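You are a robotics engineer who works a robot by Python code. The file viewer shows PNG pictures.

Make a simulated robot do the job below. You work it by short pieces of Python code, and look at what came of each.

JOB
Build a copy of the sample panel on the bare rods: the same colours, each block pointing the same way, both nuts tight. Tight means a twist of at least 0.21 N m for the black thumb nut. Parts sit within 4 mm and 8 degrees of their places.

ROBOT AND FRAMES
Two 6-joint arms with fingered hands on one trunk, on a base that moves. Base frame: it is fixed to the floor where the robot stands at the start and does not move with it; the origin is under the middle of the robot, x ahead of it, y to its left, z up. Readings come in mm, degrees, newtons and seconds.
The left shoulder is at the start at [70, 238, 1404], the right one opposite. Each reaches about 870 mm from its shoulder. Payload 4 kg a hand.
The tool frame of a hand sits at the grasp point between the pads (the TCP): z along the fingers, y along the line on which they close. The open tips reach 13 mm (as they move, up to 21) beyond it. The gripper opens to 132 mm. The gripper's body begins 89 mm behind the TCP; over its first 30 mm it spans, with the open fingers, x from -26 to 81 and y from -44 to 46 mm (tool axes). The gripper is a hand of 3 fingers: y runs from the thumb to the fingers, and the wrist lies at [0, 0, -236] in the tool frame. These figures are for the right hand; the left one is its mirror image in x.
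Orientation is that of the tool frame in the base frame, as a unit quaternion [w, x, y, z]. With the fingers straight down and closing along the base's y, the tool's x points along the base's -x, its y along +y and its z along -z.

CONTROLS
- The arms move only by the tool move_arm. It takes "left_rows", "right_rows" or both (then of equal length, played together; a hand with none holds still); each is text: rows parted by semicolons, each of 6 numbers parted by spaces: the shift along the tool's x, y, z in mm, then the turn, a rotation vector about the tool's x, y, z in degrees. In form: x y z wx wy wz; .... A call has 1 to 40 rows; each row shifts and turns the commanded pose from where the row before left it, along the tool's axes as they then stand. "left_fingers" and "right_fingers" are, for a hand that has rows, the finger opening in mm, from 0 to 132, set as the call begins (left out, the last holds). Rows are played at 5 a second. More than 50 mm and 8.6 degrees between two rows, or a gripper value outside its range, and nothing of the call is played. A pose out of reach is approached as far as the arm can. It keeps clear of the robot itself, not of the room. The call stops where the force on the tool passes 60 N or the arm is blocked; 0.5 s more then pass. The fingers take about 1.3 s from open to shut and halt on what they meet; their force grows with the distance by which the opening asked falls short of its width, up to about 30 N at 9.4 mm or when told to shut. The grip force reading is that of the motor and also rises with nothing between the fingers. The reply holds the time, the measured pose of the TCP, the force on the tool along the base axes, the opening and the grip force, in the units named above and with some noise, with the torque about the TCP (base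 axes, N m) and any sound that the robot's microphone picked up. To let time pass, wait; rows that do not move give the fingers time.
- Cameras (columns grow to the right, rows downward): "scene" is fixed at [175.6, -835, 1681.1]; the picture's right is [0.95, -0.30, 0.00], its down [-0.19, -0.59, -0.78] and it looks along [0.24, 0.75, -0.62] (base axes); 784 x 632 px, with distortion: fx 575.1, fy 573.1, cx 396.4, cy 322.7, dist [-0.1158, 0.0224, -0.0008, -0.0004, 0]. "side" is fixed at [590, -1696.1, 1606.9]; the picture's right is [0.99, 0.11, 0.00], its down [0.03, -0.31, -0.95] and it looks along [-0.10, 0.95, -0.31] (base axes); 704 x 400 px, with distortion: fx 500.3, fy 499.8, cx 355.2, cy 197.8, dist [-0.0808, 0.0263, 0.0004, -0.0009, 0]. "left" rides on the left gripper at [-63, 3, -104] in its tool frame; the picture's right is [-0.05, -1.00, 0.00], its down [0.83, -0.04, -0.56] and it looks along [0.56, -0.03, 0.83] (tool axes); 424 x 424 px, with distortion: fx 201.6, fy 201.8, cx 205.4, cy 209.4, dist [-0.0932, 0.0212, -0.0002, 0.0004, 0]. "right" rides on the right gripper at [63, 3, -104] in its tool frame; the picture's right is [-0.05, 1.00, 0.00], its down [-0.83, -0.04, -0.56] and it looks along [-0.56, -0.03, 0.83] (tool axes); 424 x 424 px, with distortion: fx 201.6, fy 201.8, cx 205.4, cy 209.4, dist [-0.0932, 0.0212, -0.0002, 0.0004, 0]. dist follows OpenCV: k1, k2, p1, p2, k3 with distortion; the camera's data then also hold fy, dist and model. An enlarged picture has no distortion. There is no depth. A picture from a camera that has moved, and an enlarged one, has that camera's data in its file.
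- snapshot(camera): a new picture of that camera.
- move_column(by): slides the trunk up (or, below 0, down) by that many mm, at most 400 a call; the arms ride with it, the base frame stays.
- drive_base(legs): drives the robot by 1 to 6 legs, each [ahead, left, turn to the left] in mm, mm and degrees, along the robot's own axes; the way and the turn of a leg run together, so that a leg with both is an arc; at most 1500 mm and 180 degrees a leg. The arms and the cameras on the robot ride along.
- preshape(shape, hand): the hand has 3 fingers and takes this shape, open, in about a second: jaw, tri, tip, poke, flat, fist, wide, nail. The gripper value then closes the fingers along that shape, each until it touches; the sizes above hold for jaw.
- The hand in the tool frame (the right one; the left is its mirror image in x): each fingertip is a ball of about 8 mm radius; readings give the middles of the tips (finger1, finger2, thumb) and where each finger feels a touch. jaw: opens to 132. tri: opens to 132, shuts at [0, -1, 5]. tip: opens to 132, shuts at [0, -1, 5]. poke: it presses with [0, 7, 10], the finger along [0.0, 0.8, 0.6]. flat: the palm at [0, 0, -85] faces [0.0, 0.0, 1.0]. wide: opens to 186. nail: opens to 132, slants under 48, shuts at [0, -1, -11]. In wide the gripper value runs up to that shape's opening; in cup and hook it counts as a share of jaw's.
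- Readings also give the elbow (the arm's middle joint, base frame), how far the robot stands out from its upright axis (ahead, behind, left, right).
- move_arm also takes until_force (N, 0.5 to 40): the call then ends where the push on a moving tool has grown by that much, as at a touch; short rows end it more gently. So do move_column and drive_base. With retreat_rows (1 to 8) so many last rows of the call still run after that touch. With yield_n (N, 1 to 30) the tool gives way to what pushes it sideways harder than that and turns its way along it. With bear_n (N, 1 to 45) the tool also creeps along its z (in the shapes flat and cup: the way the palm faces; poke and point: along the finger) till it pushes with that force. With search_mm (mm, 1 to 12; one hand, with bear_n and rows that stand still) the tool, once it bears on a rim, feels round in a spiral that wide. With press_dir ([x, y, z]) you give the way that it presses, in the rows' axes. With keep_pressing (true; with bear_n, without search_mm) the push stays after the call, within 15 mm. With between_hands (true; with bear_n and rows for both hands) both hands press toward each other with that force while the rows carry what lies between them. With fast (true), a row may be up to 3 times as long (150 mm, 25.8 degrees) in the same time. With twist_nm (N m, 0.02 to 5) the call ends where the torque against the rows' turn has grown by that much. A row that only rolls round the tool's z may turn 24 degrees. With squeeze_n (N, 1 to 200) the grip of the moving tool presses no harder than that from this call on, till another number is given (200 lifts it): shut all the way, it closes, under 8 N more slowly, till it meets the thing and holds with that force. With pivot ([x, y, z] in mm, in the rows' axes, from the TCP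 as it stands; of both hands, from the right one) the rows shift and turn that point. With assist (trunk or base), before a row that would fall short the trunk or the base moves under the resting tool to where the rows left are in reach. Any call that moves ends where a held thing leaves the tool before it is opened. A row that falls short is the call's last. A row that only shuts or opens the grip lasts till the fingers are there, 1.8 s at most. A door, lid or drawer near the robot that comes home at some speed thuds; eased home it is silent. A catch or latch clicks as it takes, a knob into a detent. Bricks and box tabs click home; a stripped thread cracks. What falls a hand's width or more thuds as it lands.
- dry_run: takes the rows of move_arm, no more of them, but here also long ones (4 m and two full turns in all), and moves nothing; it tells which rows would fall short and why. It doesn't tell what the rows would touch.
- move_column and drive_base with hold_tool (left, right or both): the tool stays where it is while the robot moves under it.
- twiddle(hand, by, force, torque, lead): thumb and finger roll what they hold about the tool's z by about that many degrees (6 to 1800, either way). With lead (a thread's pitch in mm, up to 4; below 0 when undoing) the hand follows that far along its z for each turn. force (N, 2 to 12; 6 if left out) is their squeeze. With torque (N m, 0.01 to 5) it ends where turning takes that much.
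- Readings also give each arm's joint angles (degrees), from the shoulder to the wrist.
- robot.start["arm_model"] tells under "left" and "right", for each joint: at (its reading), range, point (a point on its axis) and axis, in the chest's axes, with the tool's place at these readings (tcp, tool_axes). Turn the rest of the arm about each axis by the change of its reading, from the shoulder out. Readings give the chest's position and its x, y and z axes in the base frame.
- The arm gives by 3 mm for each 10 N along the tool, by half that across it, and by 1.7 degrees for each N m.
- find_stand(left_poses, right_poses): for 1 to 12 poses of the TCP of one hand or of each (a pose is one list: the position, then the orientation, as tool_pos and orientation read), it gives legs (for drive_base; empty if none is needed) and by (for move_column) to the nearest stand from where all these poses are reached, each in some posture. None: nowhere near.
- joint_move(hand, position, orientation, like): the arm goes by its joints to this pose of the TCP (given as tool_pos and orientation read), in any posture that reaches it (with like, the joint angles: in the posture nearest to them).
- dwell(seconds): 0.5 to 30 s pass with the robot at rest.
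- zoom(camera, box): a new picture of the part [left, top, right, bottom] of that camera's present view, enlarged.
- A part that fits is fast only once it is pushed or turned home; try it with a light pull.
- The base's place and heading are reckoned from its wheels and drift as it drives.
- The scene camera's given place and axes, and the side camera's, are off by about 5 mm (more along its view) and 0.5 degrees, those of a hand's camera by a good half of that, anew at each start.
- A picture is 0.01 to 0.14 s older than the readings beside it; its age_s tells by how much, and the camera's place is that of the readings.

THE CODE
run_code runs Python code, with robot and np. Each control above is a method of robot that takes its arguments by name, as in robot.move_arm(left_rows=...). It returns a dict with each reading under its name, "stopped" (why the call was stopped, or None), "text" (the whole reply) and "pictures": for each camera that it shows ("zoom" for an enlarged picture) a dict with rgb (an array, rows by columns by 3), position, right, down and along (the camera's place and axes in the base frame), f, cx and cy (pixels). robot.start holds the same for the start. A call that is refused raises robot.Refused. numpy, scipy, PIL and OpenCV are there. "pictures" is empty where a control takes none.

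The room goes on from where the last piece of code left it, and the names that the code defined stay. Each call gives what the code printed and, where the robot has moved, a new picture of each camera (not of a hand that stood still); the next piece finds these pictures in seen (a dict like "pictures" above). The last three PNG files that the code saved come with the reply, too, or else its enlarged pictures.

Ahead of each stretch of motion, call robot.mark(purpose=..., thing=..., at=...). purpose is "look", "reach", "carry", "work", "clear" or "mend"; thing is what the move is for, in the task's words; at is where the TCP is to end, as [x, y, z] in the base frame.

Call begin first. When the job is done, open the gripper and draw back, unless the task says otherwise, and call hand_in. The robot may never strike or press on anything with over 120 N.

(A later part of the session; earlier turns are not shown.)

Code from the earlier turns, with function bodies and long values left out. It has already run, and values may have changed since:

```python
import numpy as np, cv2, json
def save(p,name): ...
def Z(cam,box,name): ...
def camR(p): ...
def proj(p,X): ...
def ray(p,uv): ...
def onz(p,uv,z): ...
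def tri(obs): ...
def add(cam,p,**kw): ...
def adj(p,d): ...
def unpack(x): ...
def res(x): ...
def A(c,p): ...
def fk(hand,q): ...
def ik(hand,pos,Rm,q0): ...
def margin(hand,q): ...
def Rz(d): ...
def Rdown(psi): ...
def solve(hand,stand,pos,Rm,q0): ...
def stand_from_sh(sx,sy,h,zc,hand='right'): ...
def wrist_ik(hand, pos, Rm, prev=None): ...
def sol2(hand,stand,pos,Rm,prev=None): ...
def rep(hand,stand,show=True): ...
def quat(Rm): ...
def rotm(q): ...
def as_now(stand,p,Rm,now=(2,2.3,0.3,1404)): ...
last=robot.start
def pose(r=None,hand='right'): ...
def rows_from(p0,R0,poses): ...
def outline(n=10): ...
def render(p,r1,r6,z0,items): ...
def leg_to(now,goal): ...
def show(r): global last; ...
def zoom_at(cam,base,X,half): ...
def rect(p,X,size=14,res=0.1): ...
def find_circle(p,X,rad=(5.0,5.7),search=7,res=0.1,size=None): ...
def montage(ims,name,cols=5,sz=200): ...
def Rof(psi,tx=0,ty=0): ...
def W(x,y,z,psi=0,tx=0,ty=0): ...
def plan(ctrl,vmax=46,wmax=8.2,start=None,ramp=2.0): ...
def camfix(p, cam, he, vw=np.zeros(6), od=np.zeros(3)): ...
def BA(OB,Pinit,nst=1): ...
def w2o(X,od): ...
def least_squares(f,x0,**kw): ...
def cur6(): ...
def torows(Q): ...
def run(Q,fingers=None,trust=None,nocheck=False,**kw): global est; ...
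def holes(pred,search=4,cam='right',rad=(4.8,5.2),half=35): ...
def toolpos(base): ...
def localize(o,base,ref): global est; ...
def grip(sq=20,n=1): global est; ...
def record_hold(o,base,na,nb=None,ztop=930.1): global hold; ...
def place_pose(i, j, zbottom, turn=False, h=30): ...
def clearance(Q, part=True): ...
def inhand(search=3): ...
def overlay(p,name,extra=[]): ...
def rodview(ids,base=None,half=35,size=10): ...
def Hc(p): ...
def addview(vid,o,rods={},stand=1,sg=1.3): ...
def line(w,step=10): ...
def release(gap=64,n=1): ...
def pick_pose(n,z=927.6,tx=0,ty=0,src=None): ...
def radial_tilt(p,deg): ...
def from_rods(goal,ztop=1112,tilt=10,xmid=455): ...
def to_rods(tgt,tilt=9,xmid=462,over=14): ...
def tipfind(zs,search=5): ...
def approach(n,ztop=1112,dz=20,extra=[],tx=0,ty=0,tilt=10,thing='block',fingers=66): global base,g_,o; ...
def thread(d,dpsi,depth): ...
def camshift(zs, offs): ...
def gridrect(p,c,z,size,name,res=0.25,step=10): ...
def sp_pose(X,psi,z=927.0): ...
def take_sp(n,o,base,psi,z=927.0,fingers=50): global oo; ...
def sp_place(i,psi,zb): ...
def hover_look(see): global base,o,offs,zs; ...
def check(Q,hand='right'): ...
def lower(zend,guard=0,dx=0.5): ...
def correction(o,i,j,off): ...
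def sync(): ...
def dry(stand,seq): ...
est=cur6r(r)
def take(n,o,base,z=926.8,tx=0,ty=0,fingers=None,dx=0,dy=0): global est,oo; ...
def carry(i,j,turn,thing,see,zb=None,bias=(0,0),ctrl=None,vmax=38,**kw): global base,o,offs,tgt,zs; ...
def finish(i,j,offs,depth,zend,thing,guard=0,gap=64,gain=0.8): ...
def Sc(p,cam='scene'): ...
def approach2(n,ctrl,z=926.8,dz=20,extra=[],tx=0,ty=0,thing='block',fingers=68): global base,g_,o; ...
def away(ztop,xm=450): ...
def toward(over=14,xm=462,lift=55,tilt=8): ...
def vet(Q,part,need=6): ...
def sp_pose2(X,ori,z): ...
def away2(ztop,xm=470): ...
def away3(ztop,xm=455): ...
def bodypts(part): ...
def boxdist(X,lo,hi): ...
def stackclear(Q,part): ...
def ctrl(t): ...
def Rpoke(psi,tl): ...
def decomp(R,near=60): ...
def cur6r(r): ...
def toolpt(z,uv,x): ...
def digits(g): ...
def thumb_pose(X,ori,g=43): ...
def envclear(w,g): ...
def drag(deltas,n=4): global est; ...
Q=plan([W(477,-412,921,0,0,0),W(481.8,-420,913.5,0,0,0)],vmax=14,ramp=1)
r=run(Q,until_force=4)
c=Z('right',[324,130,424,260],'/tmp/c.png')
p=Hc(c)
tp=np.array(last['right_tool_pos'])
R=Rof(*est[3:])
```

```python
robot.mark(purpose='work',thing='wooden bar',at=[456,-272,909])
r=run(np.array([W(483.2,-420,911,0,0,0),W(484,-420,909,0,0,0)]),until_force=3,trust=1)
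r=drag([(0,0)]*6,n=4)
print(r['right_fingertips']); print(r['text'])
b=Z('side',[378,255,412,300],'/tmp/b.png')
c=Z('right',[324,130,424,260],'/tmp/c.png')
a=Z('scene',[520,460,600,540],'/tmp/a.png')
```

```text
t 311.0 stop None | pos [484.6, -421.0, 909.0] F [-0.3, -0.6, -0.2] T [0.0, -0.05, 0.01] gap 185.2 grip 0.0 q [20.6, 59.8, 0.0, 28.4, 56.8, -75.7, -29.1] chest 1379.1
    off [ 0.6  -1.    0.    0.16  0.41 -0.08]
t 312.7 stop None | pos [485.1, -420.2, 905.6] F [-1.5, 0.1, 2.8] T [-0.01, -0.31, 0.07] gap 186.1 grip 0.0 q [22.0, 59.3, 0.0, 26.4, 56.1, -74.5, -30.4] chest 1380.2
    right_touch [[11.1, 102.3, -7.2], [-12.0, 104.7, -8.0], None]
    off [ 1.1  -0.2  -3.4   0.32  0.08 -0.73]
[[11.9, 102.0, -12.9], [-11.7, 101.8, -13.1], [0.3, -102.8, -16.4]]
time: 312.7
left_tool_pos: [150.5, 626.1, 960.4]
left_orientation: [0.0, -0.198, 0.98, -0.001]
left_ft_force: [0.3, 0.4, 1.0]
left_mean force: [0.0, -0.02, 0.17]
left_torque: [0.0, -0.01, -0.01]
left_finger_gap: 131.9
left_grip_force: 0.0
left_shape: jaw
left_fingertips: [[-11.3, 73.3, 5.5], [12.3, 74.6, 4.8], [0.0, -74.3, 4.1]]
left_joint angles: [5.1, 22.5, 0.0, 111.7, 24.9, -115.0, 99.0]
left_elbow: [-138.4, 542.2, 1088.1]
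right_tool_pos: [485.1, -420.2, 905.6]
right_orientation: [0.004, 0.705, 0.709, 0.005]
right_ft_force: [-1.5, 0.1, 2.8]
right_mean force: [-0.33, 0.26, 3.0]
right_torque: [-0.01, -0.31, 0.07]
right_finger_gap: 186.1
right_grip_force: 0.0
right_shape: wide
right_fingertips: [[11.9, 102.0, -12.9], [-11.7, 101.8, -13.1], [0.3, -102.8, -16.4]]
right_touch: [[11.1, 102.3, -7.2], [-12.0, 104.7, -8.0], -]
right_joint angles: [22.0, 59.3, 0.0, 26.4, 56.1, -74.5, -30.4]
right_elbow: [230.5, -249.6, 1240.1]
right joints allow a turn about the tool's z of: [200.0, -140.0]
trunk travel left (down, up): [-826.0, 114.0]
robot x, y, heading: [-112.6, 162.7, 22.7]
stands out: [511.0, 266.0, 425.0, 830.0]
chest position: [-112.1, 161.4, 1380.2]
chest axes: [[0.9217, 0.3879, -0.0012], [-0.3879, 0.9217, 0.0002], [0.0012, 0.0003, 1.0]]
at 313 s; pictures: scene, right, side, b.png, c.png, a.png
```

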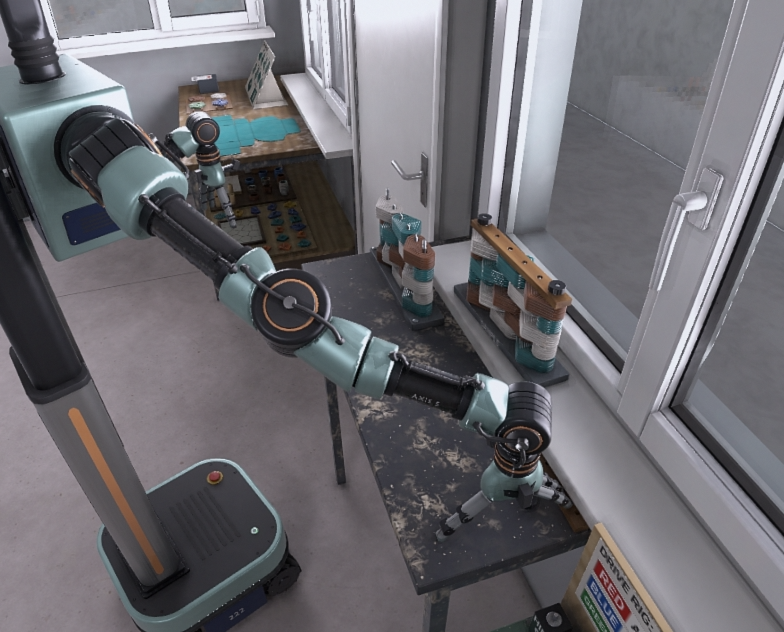

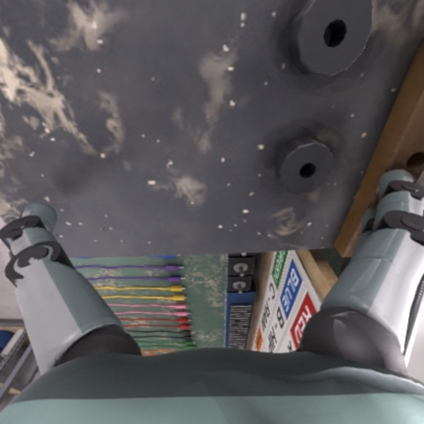

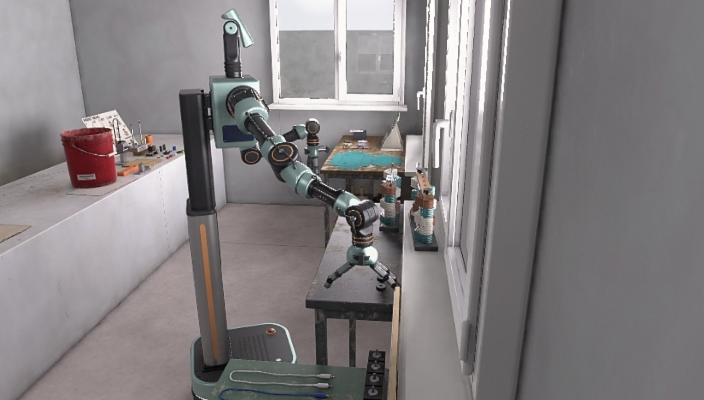

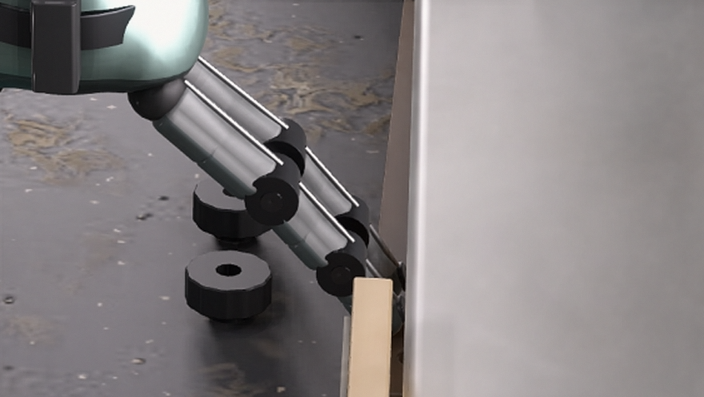

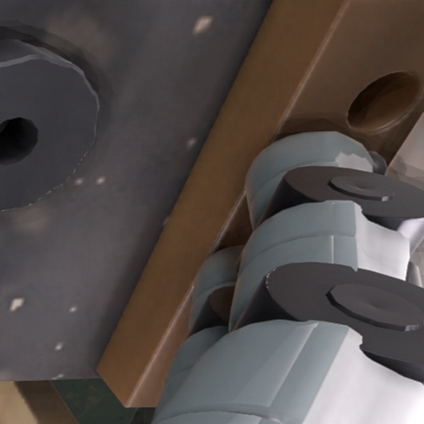

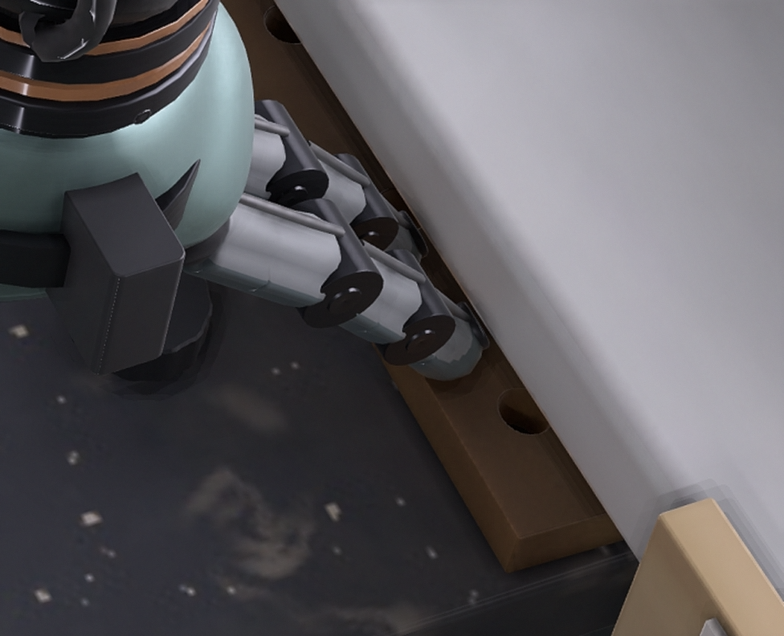

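```python
r=drag([(-0.6,3),(-1.2,6),(-1.8,10),(-2.2,12),(-2.2,12),(-1.5,8)],n=4)
print(r['right_fingertips'])
b=Z('side',[378,255,412,300],'/tmp/b.png')
c=Z('right',[240,60,424,280],'/tmp/c.png')
a=Z('scene',[470,400,610,540],'/tmp/a.png')
```

```text
t 314.4 stop None | pos [473.5, -368.6, 903.3] F [-0.5, 0.0, -0.3] T [0.0, -0.01, -0.01] gap 186.2 grip 0.1 q [-0.6, 63.5, 0.0, 53.5, 68.5, -73.9, -10.8] chest 1381.1
    off [-1.    0.4  -2.3   0.   -0.08 -0.08]
[[11.8, 103.5, -13.6], [-12.6, 102.3, -13.3], [0.3, -102.8, -16.4]]
at 314 s; pictures: scene, right, side, b.png, c.png, a.png
```

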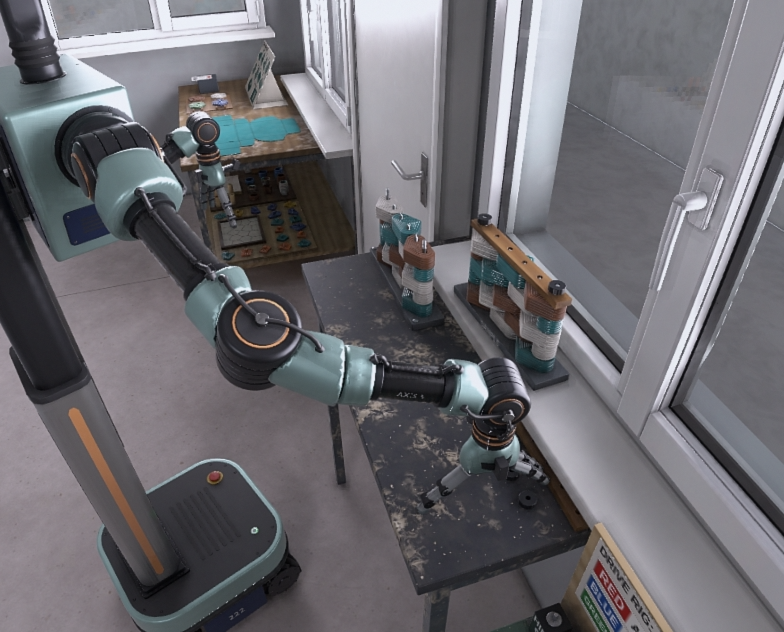

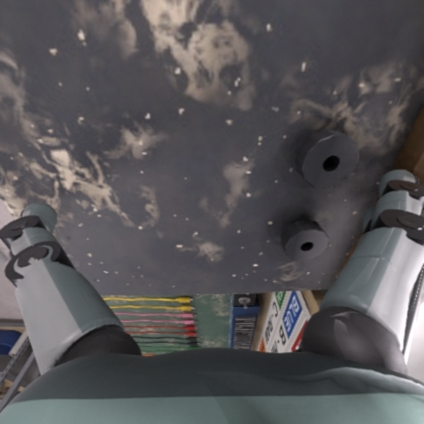

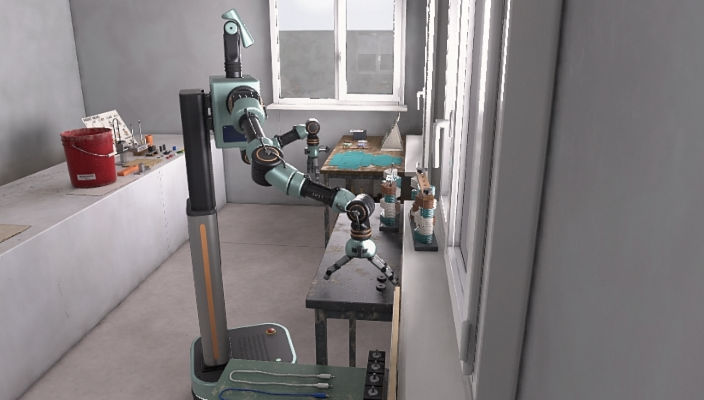

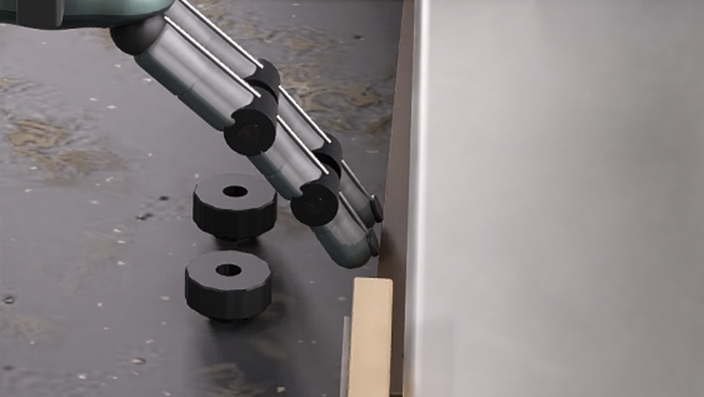

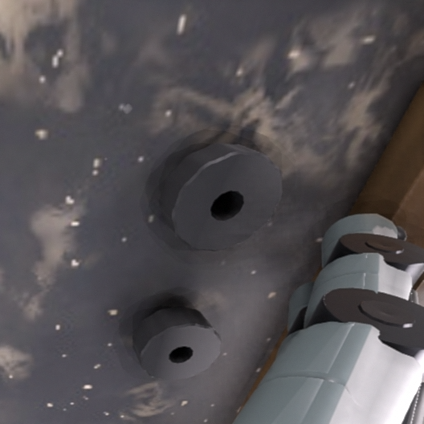

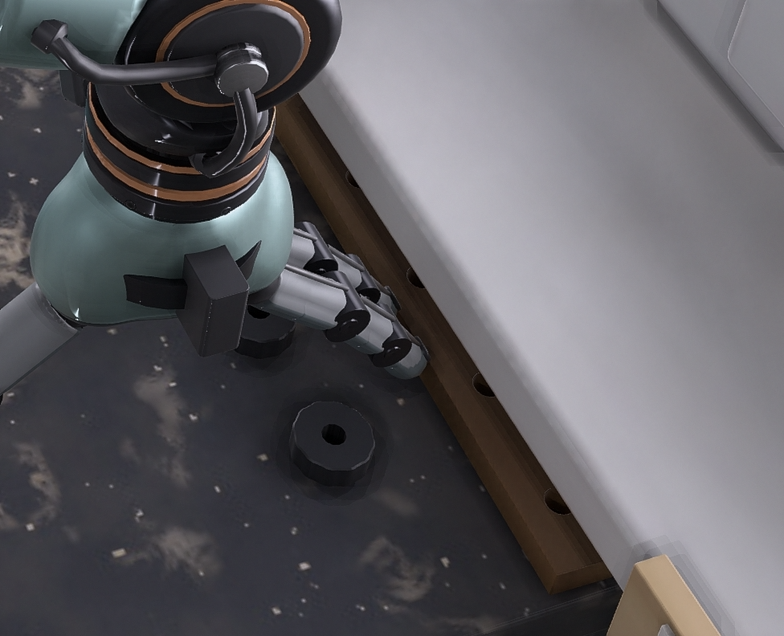

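```python
a=Z('scene',[520,460,600,540],'/tmp/a.png')
pa=Sc(a)
for uv in [(507,535),(523,410),(507,570)]: print(onz(pa,uv,912.4),onz(pa,uv,900))
a2=Z('scene',[400,215,480,295],'/tmp/b.png')
a3=Z('scene',[540,490,640,590],'/tmp/c.png')
```

```text
[ 580.41 -470.6   912.4 ] [ 586.83 -464.8   900.  ]
[ 598.68 -447.23  912.4 ] [ 605.39 -441.05  900.  ]
[ 576.3 -477.2  912.4] [ 582.66 -471.51  900.  ]
at 314 s; pictures: a.png, b.png, c.png
```

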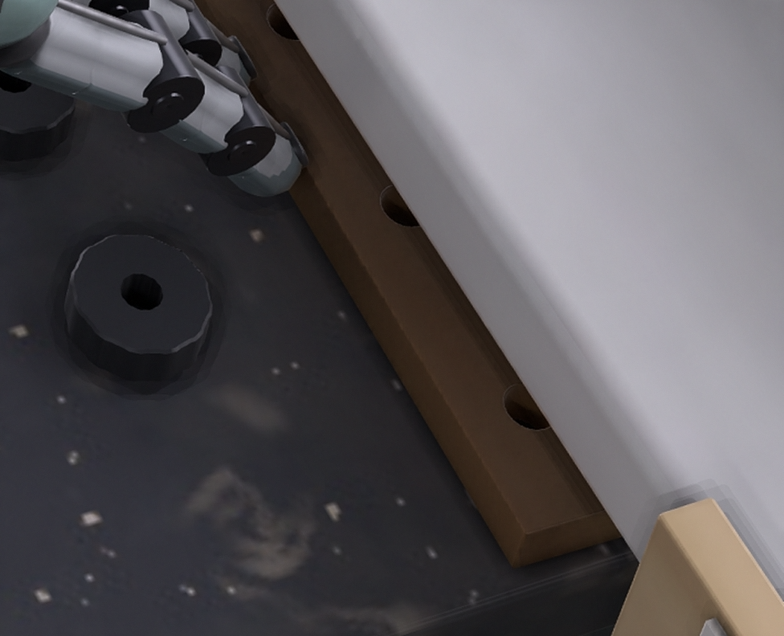

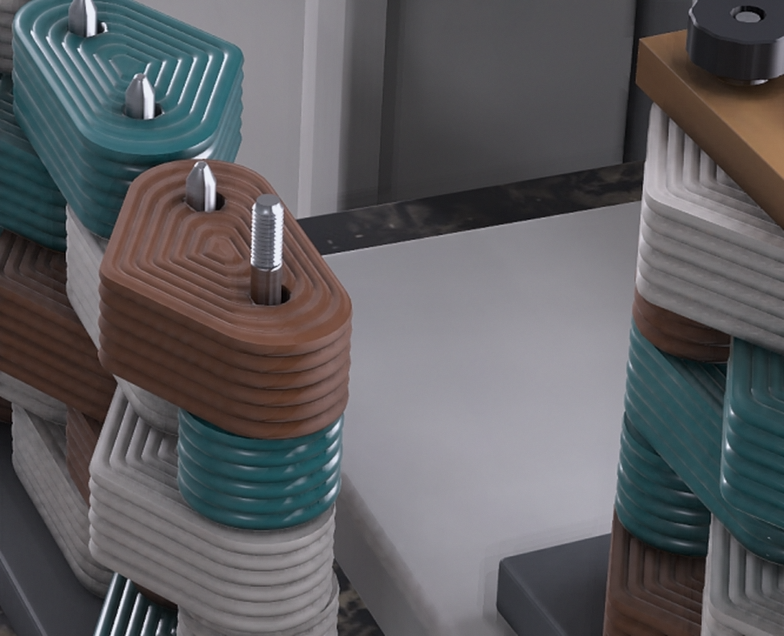

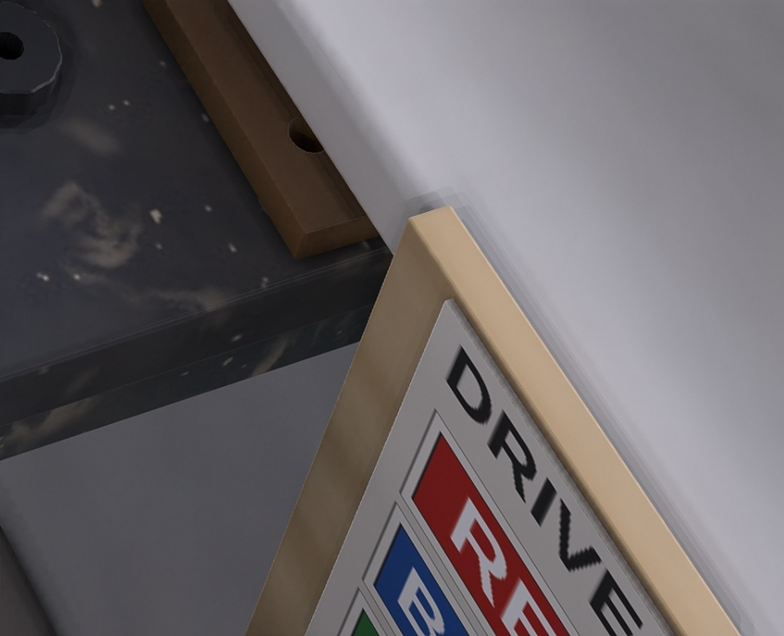

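```python
est[:3]=[474,-368.8,903.5]
robot.mark(purpose='mend',thing='wooden bar',at=[486,-420,908])
Q=np.array([W(473,-371,908),W(475,-382,910.5),W(478,-398,911),W(481,-412,910.5),W(483,-419,909.5)])
r=run(Q,trust=0.5)
w=est.copy(); w[:3]=[486.3,-420,908.5]
r=run(line(w,1.8),until_force=3,trust=0.7)
print(r['right_fingertips'])
b=Z('side',[378,255,412,300],'/tmp/b.png')
c=Z('right',[324,130,424,260],'/tmp/c.png')
a=Z('scene',[520,460,600,540],'/tmp/a.png')
```

```text
t 315.8 stop None | pos [484.0, -418.3, 908.8] F [-0.1, 0.1, -0.5] T [0.01, -0.03, 0.0] gap 186.2 grip 0.0 q [19.6, 60.0, 0.0, 29.4, 57.6, -75.7, -28.4] chest 1380.4
    off [ 1.    0.7  -0.7   0.    0.08  0.08]
t 316.7 stop None | pos [485.2, -419.3, 907.9] F [-1.4, -0.6, -0.6] T [0.02, -0.04, 0.02] gap 186.1 grip 0.0 q [22.4, 59.4, 0.0, 26.9, 55.3, -75.5, -29.6] chest 1381.0
    right_touch [[6.7, 108.0, -9.6], [-15.9, 108.9, -10.8], None]
    off [-1.1   0.7  -0.6   0.   -0.04 -0.04]
[[11.7, 101.3, -10.9], [-12.5, 100.5, -12.4], [0.3, -102.8, -16.4]]
at 317 s; pictures: scene, right, side, b.png, c.png, a.png
```

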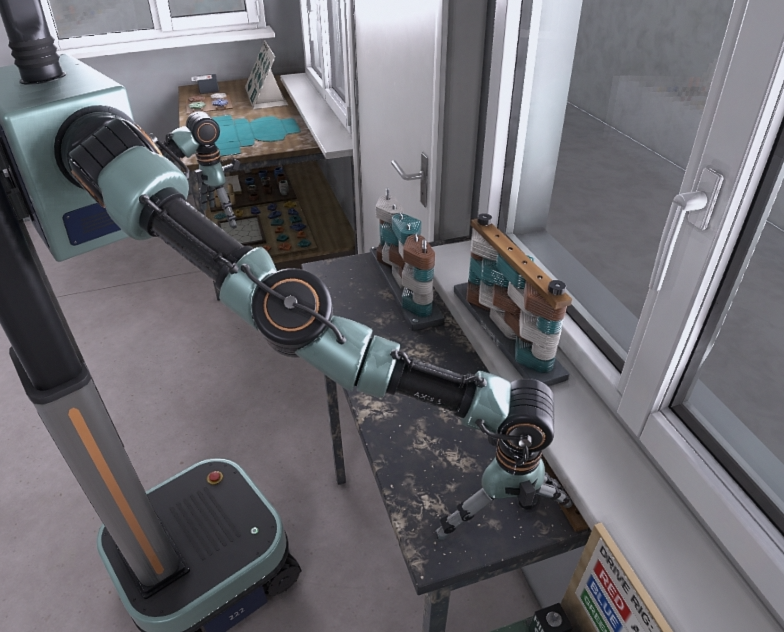

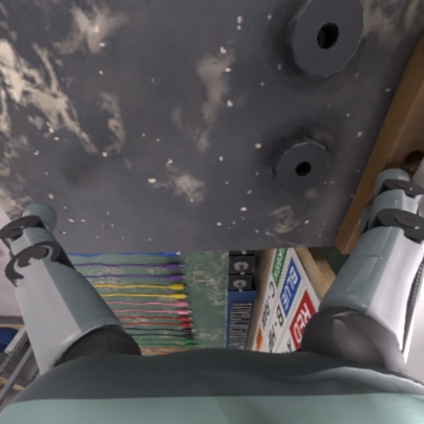

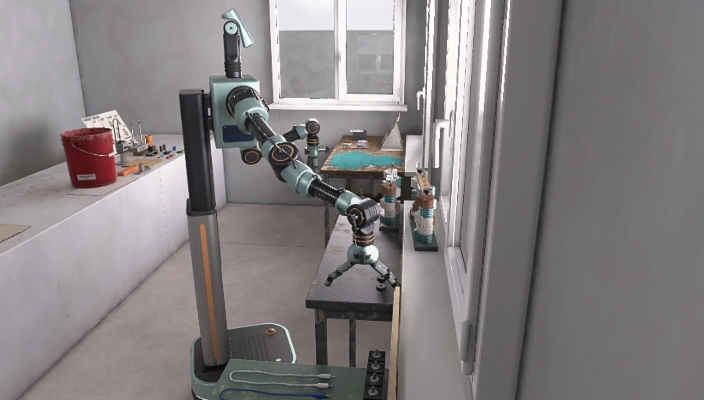

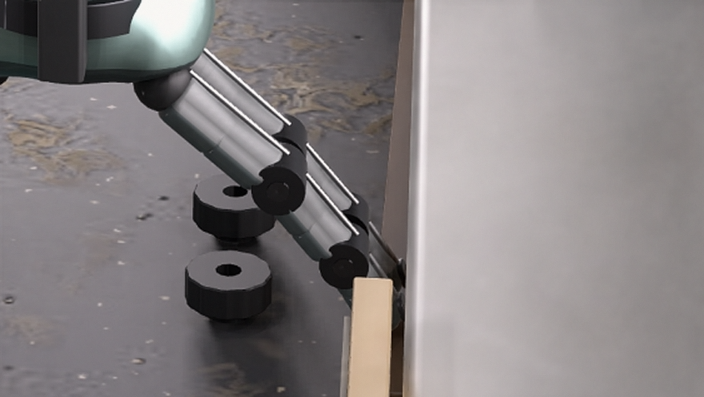

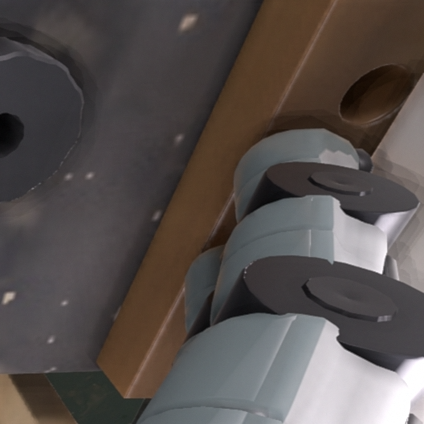

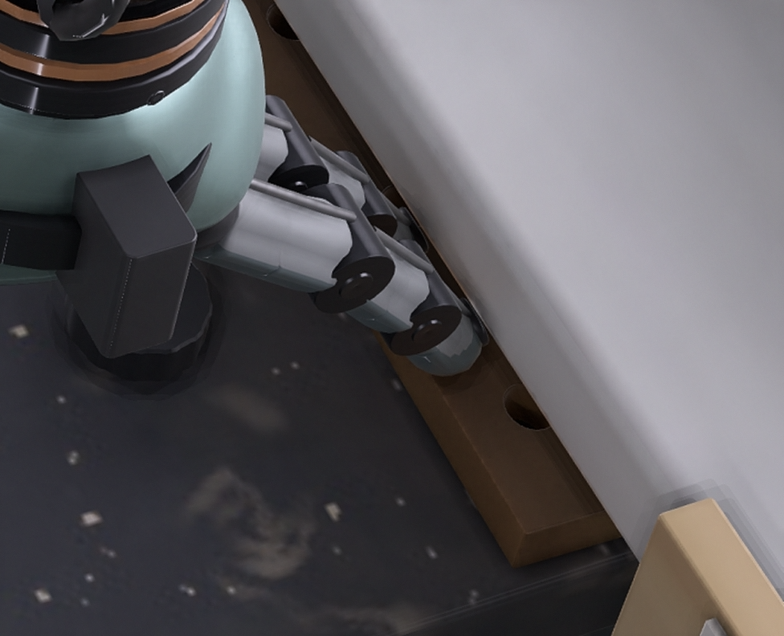

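```python
B1=np.array([12,101.5,-12.5])
def BP(x,y,z,psi,tx=0,ty=0):
    p=np.array([x,y,z])-Rof(psi,tx,ty)@B1; return W(*p,psi,tx,ty)
cp=last['chest position']
for zc in [1320,1335,1350,1380]:
    print('zc',zc)
    for b in [(580,-488,910,-55),(588,-484,910,-55),(584,-440,910,-20),(574,-400,910,0),(569,-335,910,0),(545,-290,910,-10),(517,-250,910,-25),(517,-250,910,0)]:
        w=BP(*b); s=sol2('right',(cp[0],cp[1],22.7,zc),w[:3],Rof(*w[3:]))
        print('  ',b,w[:3].round(),round(s[0],1),s[1].round(),round(s[2],1))
c=Z('right',[200,200,380,380],'/tmp/c.png'); pc=Hc(c)
a3=Z('scene',[540,490,640,590],'/tmp/a.png'); pa=Sc(a3)
for uv in [(410,218),(453,205),(330,420),(245,636)]:
    o,d=ray(pa,uv); print(uv,[ (o+d*(yy-o[1])/d[1]).round(1) for yy in (-503,-508,-498)])
```

```text
zc 1320
   (580, -488, 910, -55) [ 512. -412.  898.] 25.9 [ 30.  60.   0.  28.  49. -82.  27.] 0.0
   (588, -484, 910, -55) [ 520. -408.  898.] 20.8 [ 37.  58.   0.  23.  44. -81.  25.] 0.0
   (584, -440, 910, -20) [ 485. -417.  898.] 34.8 [ 10.  66.   0.  42.  66. -80.  -1.] 0.0
   (574, -400, 910, 0) [ 472. -412.  898.] 37.8 [ -0.  70.   0.  49.  75. -77. -16.] 0.0
   (569, -335, 910, 0) [ 468. -347.  898.] 12.7 [-53. 103.   0.  68. 126. -46.  -8.] 0.0
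   (545, -290, 910, -10) [ 443. -284.  898.] 10.8 [-34.  90.   0.  83.  95. -58.  24.] 7.0
   (517, -250, 910, -25) [ 420. -218.  898.] 3.6 [-33.  90.   0.  96.  86. -59.  55.] 9.6
   (517, -250, 910, 0) [ 416. -262.  898.] -29.9 [-35.  90.   0.  88.  92. -60.  20.] 20.4
zc 1335
   (580, -488, 910, -55) [ 512. -412.  898.] 19.0 [ 36.  58.   0.  21.  45. -79.  24.] 0.0
   (588, -484, 910, -55) [ 520. -408.  898.] 6.7 [ 46.  56.   0.  11.  37. -76.  20.] 0.7
   (584, -440, 910, -20) [ 485. -417.  898.] 35.7 [ 13.  64.   0.  39.  63. -79.  -3.] 0.0
   (574, -400, 910, 0) [ 472. -412.  898.] 38.0 [  3.  67.   0.  47.  71. -77. -18.] 0.0
   (569, -335, 910, 0) [ 468. -347.  898.] 43.0 [-12.  73.   0.  66.  79. -72.  -1.] 0.0
   (545, -290, 910, -10) [ 443. -284.  898.] 26.4 [-37.  90.   0.  83.  95. -54.  24.] 1.0
   (517, -250, 910, -25) [ 420. -218.  898.] 19.2 [-36.  90.   0.  96.  86. -55.  55.] 3.6
   (517, -250, 910, 0) [ 416. -262.  898.] -13.9 [-37.  90.   0.  88.  92. -56.  21.] 14.2
zc 1350
   (580, -488, 910, -55) [ 512. -412.  898.] 4.0 [ 43.  56.   0.  11.  39. -74.  20.] 1.6
   (588, -484, 910, -55) [ 520. -408.  898.] -3.1 [ 44.  56.   0.  11.  38. -74.  20.] 4.0
   (584, -440, 910, -20) [ 485. -417.  898.] 33.2 [ 16.  62.   0.  35.  60. -78.  -5.] 0.0
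   (574, -400, 910, 0) [ 472. -412.  898.] 38.5 [  6.  65.   0.  43.  68. -76. -20.] 0.0
   (569, -335, 910, 0) [ 468. -347.  898.] 42.0 [ -9.  69.   0.  64.  75. -73.  -3.] 0.0
   (545, -290, 910, -10) [ 443. -284.  898.] 40.8 [-25.  78.   0.  82.  82. -64.  24.] 0.0
   (517, -250, 910, -25) [ 420. -218.  898.] 36.5 [-30.  80.   0.  95.  78. -62.  54.] 0.0
   (517, -250, 910, 0) [ 416. -262.  898.] 3.6 [-40.  90.   0.  89.  91. -52.  21.] 7.5
zc 1380
   (580, -488, 910, -55) [ 512. -412.  898.] -18.0 [ 39.  55.   0.  11.  41. -70.  20.] 8.9
   (588, -484, 910, -55) [ 520. -408.  898.] -25.1 [ 40.  54.   0.  11.  40. -69.  21.] 11.3
   (584, -440, 910, -20) [ 485. -417.  898.] 20.6 [ 26.  57.   0.  23.  52. -74. -11.] 0.0
   (574, -400, 910, 0) [ 472. -412.  898.] 33.2 [ 13.  60.   0.  35.  61. -75. -25.] 0.0
   (569, -335, 910, 0) [ 468. -347.  898.] 41.6 [ -4.  63.   0.  59.  68. -73.  -6.] 0.0
   (545, -290, 910, -10) [ 443. -284.  898.] 46.2 [-17.  68.   0.  78.  72. -69.  20.] 0.0
   (517, -250, 910, -25) [ 420. -218.  898.] 3.2 [-63. 113.   0.  91. 110. -27.  50.] 0.0
   (517, -250, 910, 0) [ 416. -262.  898.] 36.3 [-30.  76.   0.  87.  78. -60.  19.] 0.0
(410, 218) [array([ 579.4, -503. ,  970.8]), array([ 573.3, -508. ,  981.7]), array([ 585.5, -498. ,  960. ])]
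(453, 205) [array([ 591.3, -503. ,  970.4]), array([ 585.1, -508. ,  981.3]), array([ 597.6, -498. ,  959.5])]
(330, 420) [array([ 579.5, -503. ,  878. ]), array([ 573.5, -508. ,  890.2]), array([ 585.6, -498. ,  865.7])]
(245, 636) [array([ 579.9, -503. ,  762. ]), array([ 573.8, -508. ,  776. ]), array([ 586., -498.,  748.])]
at 317 s; pictures: c.png, a.png
```

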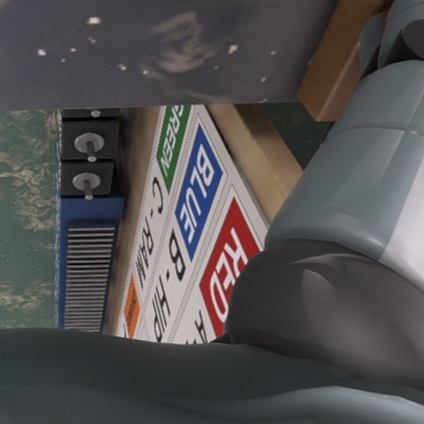

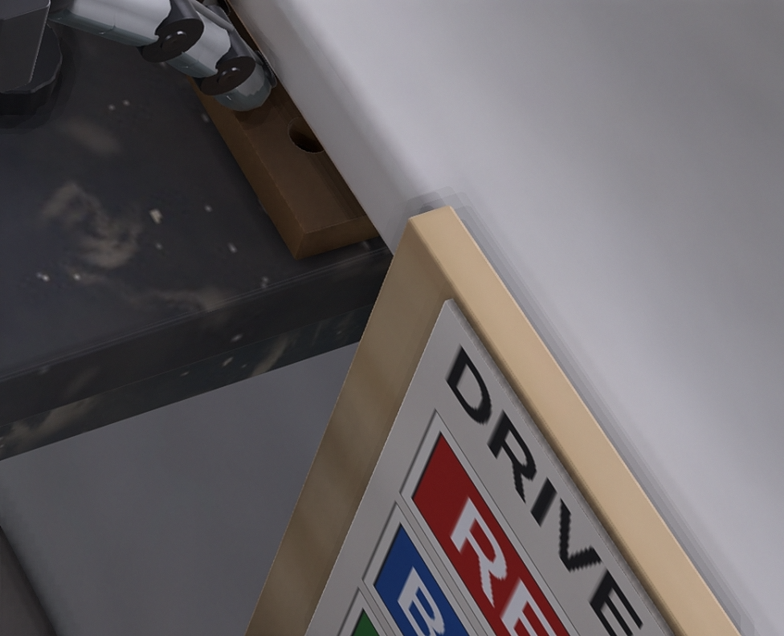

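```python
def ball(w=None):
    w=est if w is None else w
    return np.r_[w[:3]+Rof(*w[3:])@B1,w[3:]]
def bplan(ctrl,**kw):
    Qb=plan([W(*c_) for c_ in ctrl],start=ball(),**kw); return np.array([BP(*q) for q in Qb]),Qb
print(ball())
Q,Qb=bplan([(574,-410,925,0),(574,-455,985,-25),(579,-488,985,-55)],vmax=30,wmax=7.5,ramp=1.5)
print(Qb.round(1)); print(check(Q))
robot.mark(purpose='mend',thing='wooden bar',at=[511,-412,916])
r=run(Q)
r=robot.move_column(by=-56); show(r); est[2]-=56
print(ball())
b=Z('side',[378,255,412,300],'/tmp/b.png')
c=Z('right',[304,110,424,260],'/tmp/c.png')
a=Z('scene',[530,470,610,550],'/tmp/a.png')
```

```text
[ 587.48 -407.8   920.78    0.      0.03    0.03]
[[ 581.7 -412.4  927.3   -2.1    0.     0. ]
 [ 578.3 -421.9  938.9   -7.4    0.     0. ]
 [ 576.6 -432.8  950.9  -14.     0.     0. ]
 [ 576.  -443.1  960.9  -20.6    0.     0. ]
 [ 576.  -452.8  969.1  -27.2    0.     0. ]
 [ 576.3 -462.   975.6  -33.8    0.     0. ]
 [ 576.9 -470.7  980.5  -40.5    0.     0. ]
 [ 577.8 -478.9  983.6  -47.1    0.     0. ]
 [ 578.6 -485.   984.8  -52.4    0.     0. ]
 [ 579.  -488.   985.   -55.     0.     0. ]]
[(30, 4, 0), (35, 4, 0), (37, 6, 0), (37, 6, 0), (36, 6, 0), (35, 6, 0), (33, 6, 0), (32, 6, 0), (31, 6, 0), (31, 4, 0)]
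t 319.1 stop None | pos [511.3, -411.6, 973.3] F [0.3, 0.2, -0.4] T [0.0, 0.01, 0.02] gap 185.2 grip 0.1 q [24.6, 63.0, 0.0, 34.5, 54.8, -84.0, 30.3] chest 1380.5
    off [ 0.35  0.14  0.8  -0.09  0.22  0.07]
t 320.4 stop None | pos [510.5, -412.9, 918.3] F [-0.5, -0.5, 0.5] T [-0.01, 0.0, -0.01] gap 185.2 grip 0.1 q [24.9, 62.9, 0.0, 34.3, 54.5, -84.0, 30.1] chest 1324.6
[ 579.12 -488.01  929.21  -55.04    0.11    0.03]
at 320 s; pictures: scene, right, left, side, b.png, c.png, a.png
```

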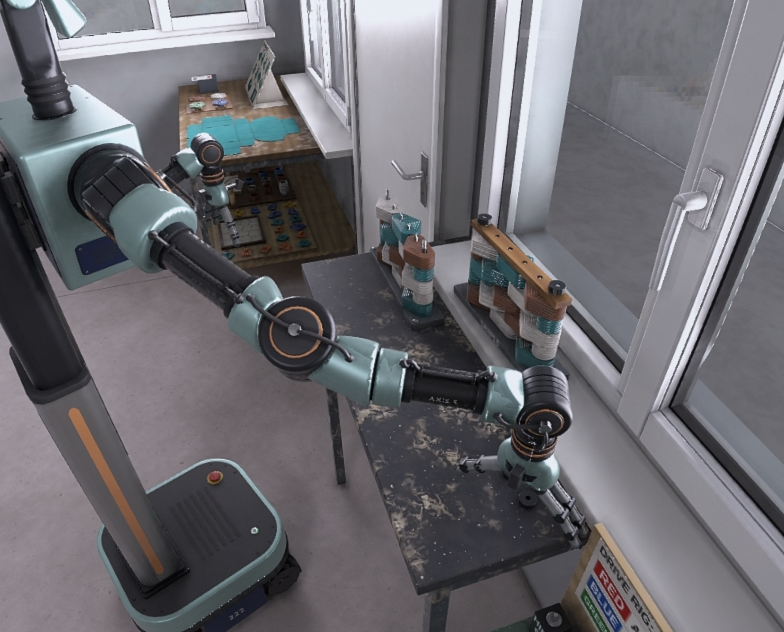

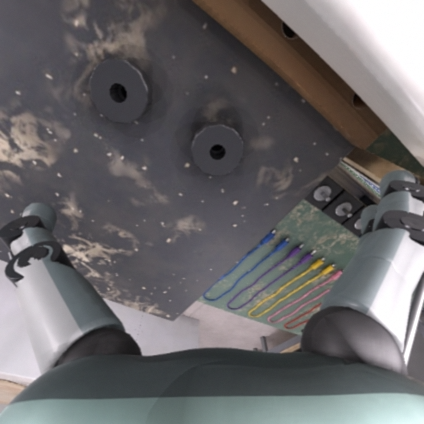

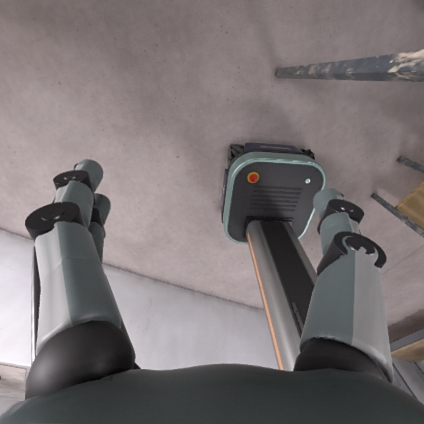

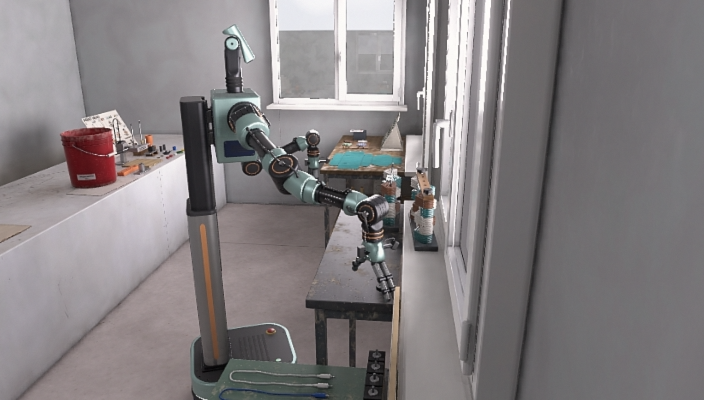

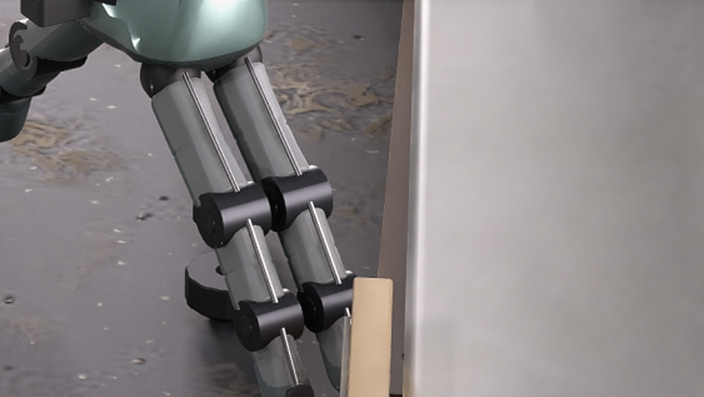

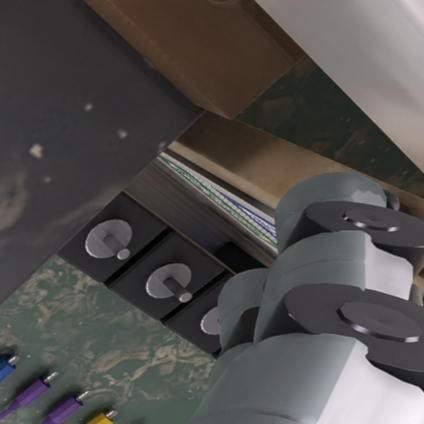

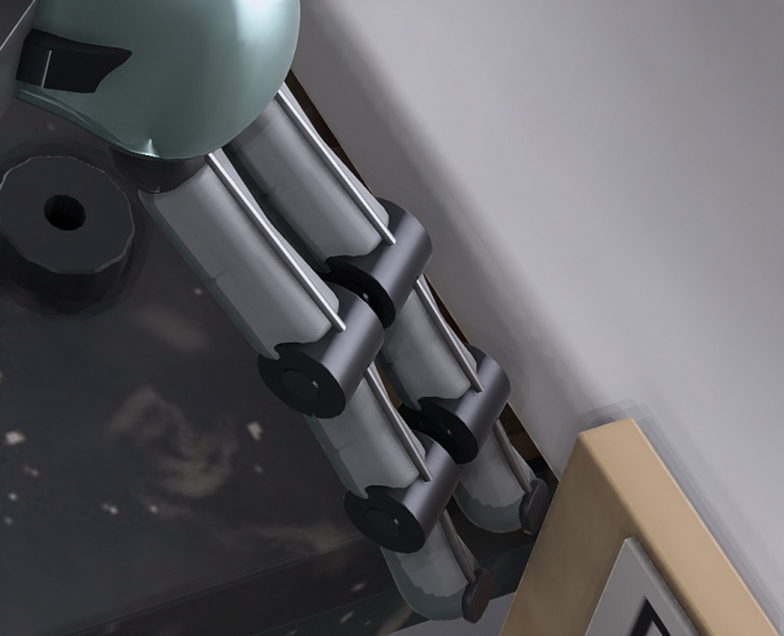

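```python
Q=np.array([BP(*b_) for b_ in [(579.5,-488,923,-55),(580.5,-488,916,-55),(582,-487.5,911,-55),(585,-487,910,-55),(587.5,-486,910,-55)]])
print(check(Q))
robot.mark(purpose='reach',thing='wooden bar',at=[float(v) for v in Q[-1][:3].round()])
r=run(Q,until_force=3,trust=0.5); print(ball(), r['right_fingertips'])
b=Z('side',[378,265,412,310],'/tmp/b.png')
c=Z('right',[324,130,424,240],'/tmp/c.png')
a=Z('scene',[530,480,610,560],'/tmp/a.png')
```

```text
[(28, 4, 0), (25, 4, 0), (21, 4, 0), (17, 4, 0), (13, 4, 0)]
t 322.2 stop None | pos [518.7, -408.9, 896.0] F [0.5, 0.3, 0.0] T [0.02, 0.0, 0.0] gap 185.2 grip 0.1 q [36.4, 58.7, 0.0, 21.9, 44.4, -80.4, 24.2] chest 1324.5
    off [-0.75  0.84 -1.5   0.17  0.22  0.07]
[ 587.24 -485.51  909.06  -54.92    0.11    0.03] [[11.7, 102.9, -13.2], [-12.5, 100.5, -12.4], [0.3, -102.8, -16.4]]
at 322 s; pictures: scene, right, side, b.png, c.png, a.png
```

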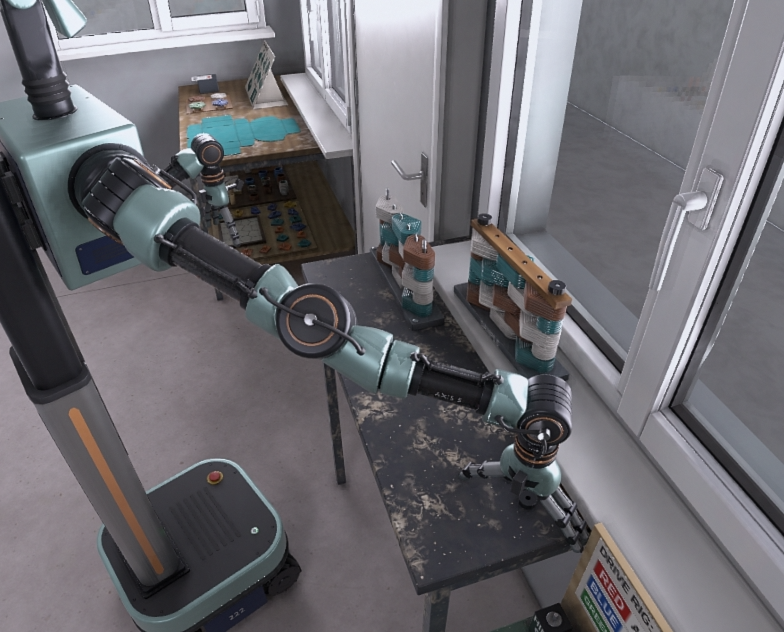

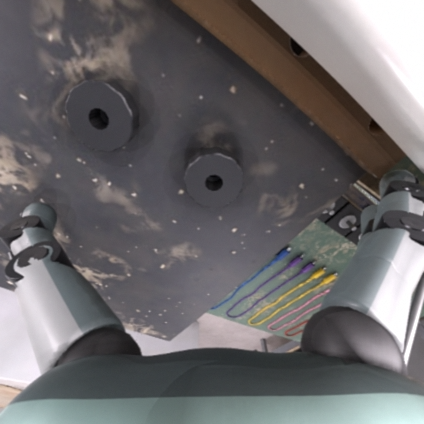

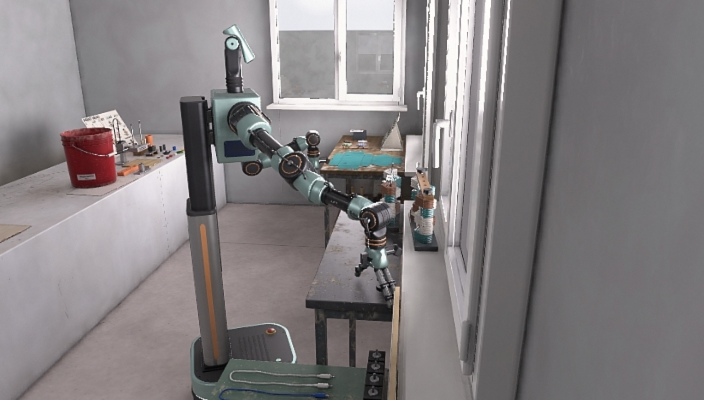

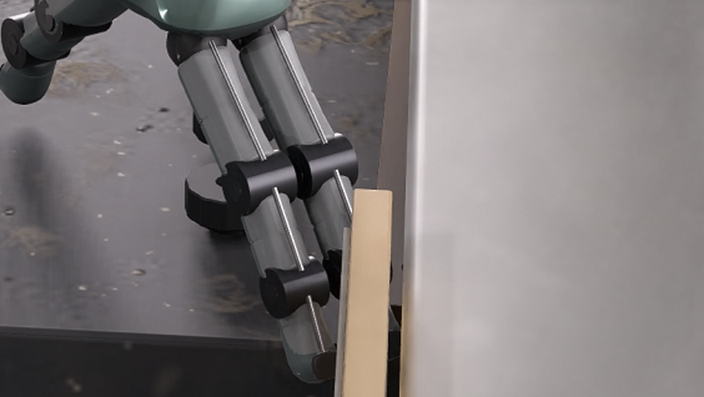

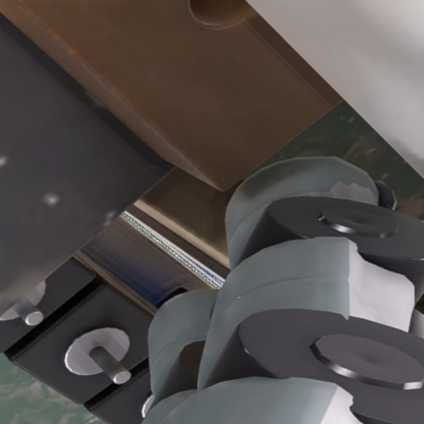

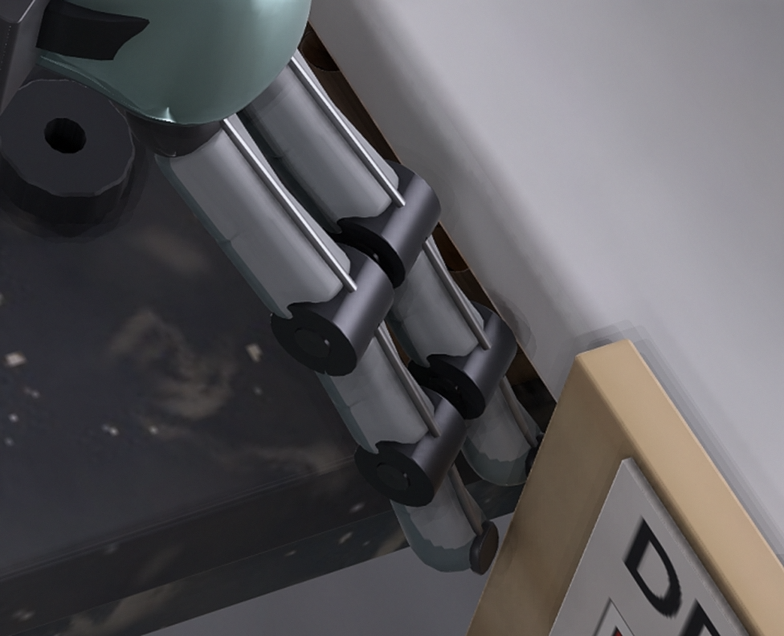

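```python
p=Hc(c)
print('corner top',onz(p,(222,190),912.4),'bottom',onz(p,(174,165),900),'end edge',onz(p,(345,100),912.4),'hole',onz(p,(225,2),912.4))
tp=np.array(last['right_tool_pos']); R=Rof(*est[3:]); X=tp+R@B1; print(X,proj(p,X))
print(tri([p],[(222,190)]) if False else '')
```

```text
corner top [ 582.58 -473.43  912.4 ] bottom [ 582.77 -476.35  900.  ] end edge [ 598.32 -474.66  912.4 ] hole [ 596.91 -450.23  912.4 ]
[ 586.87 -485.09  908.31] [[275.64 194.96]]
at 322 s; pictures: none, as the robot has not moved
```

```python
Q,Qb=bplan([(587.5,-478,911,-55),(587.5,-455,911,-40),(581,-420,910.8,0),(573,-390,910.8,0)],vmax=10,wmax=6,ramp=1.5)
print(Qb.round(1)); print(check(Q))
robot.mark(purpose='work',thing='wooden bar',at=[float(v) for v in Q[-1][:3].round()])
r=run(Q,until_force=6,trust=0.5); print(ball(), r['right_fingertips'])
c=Z('right',[264,40,424,240],'/tmp/c.png')
a=Z('scene',[470,400,610,540],'/tmp/a.png')
```

```text
[[ 587.3 -481.9  909.8  -54.4    0.1    0. ]
 [ 587.3 -474.5  910.6  -51.4    0.     0. ]
 [ 587.  -466.1  910.9  -45.8    0.     0. ]
 [ 586.6 -459.2  911.   -40.2    0.     0. ]
 [ 586.  -453.   911.   -34.7    0.     0. ]
 [ 585.3 -447.2  910.9  -29.1    0.     0. ]
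 [ 584.4 -441.3  910.9  -23.5    0.     0. ]
 [ 583.4 -435.   910.9  -17.9    0.     0. ]
 [ 582.  -427.7  910.9  -12.3    0.     0. ]
 [ 580.1 -418.9  910.8   -7.     0.     0. ]
 [ 578.  -409.8  910.8   -3.2    0.     0. ]
 [ 575.8 -400.8  910.8   -0.9    0.     0. ]
 [ 574.  -393.6  910.8   -0.1    0.     0. ]
 [ 573.  -390.   910.8    0.     0.     0. ]]
[(20, 4, 0), (28, 4, 0), (33, 6, 0), (33, 6, 0), (34, 6, 0), (34, 6, 0), (35, 6, 0), (35, 6, 0), (36, 6, 0), (36, 6, 0), (37, 6, 0), (37, 6, 0), (38, 6, 0), (39, 6, 0)]
t 325.8 stop None | pos [472.2, -403.4, 899.7] F [-0.6, -0.8, 0.0] T [-0.03, -0.01, 0.0] gap 185.1 grip 0.1 q [-4.8, 71.8, 0.0, 53.1, 77.8, -75.1, -13.0] chest 1324.6
    off [ 0.7  -1.4   1.4  -0.24 -0.24  0.08]
[ 573.38 -390.89  911.4    -0.12   -0.12    0.04] [[11.2, 102.4, -13.4], [-12.5, 100.5, -12.4], [0.3, -102.8, -16.4]]
at 326 s; pictures: scene, right, side, c.png, a.png
```

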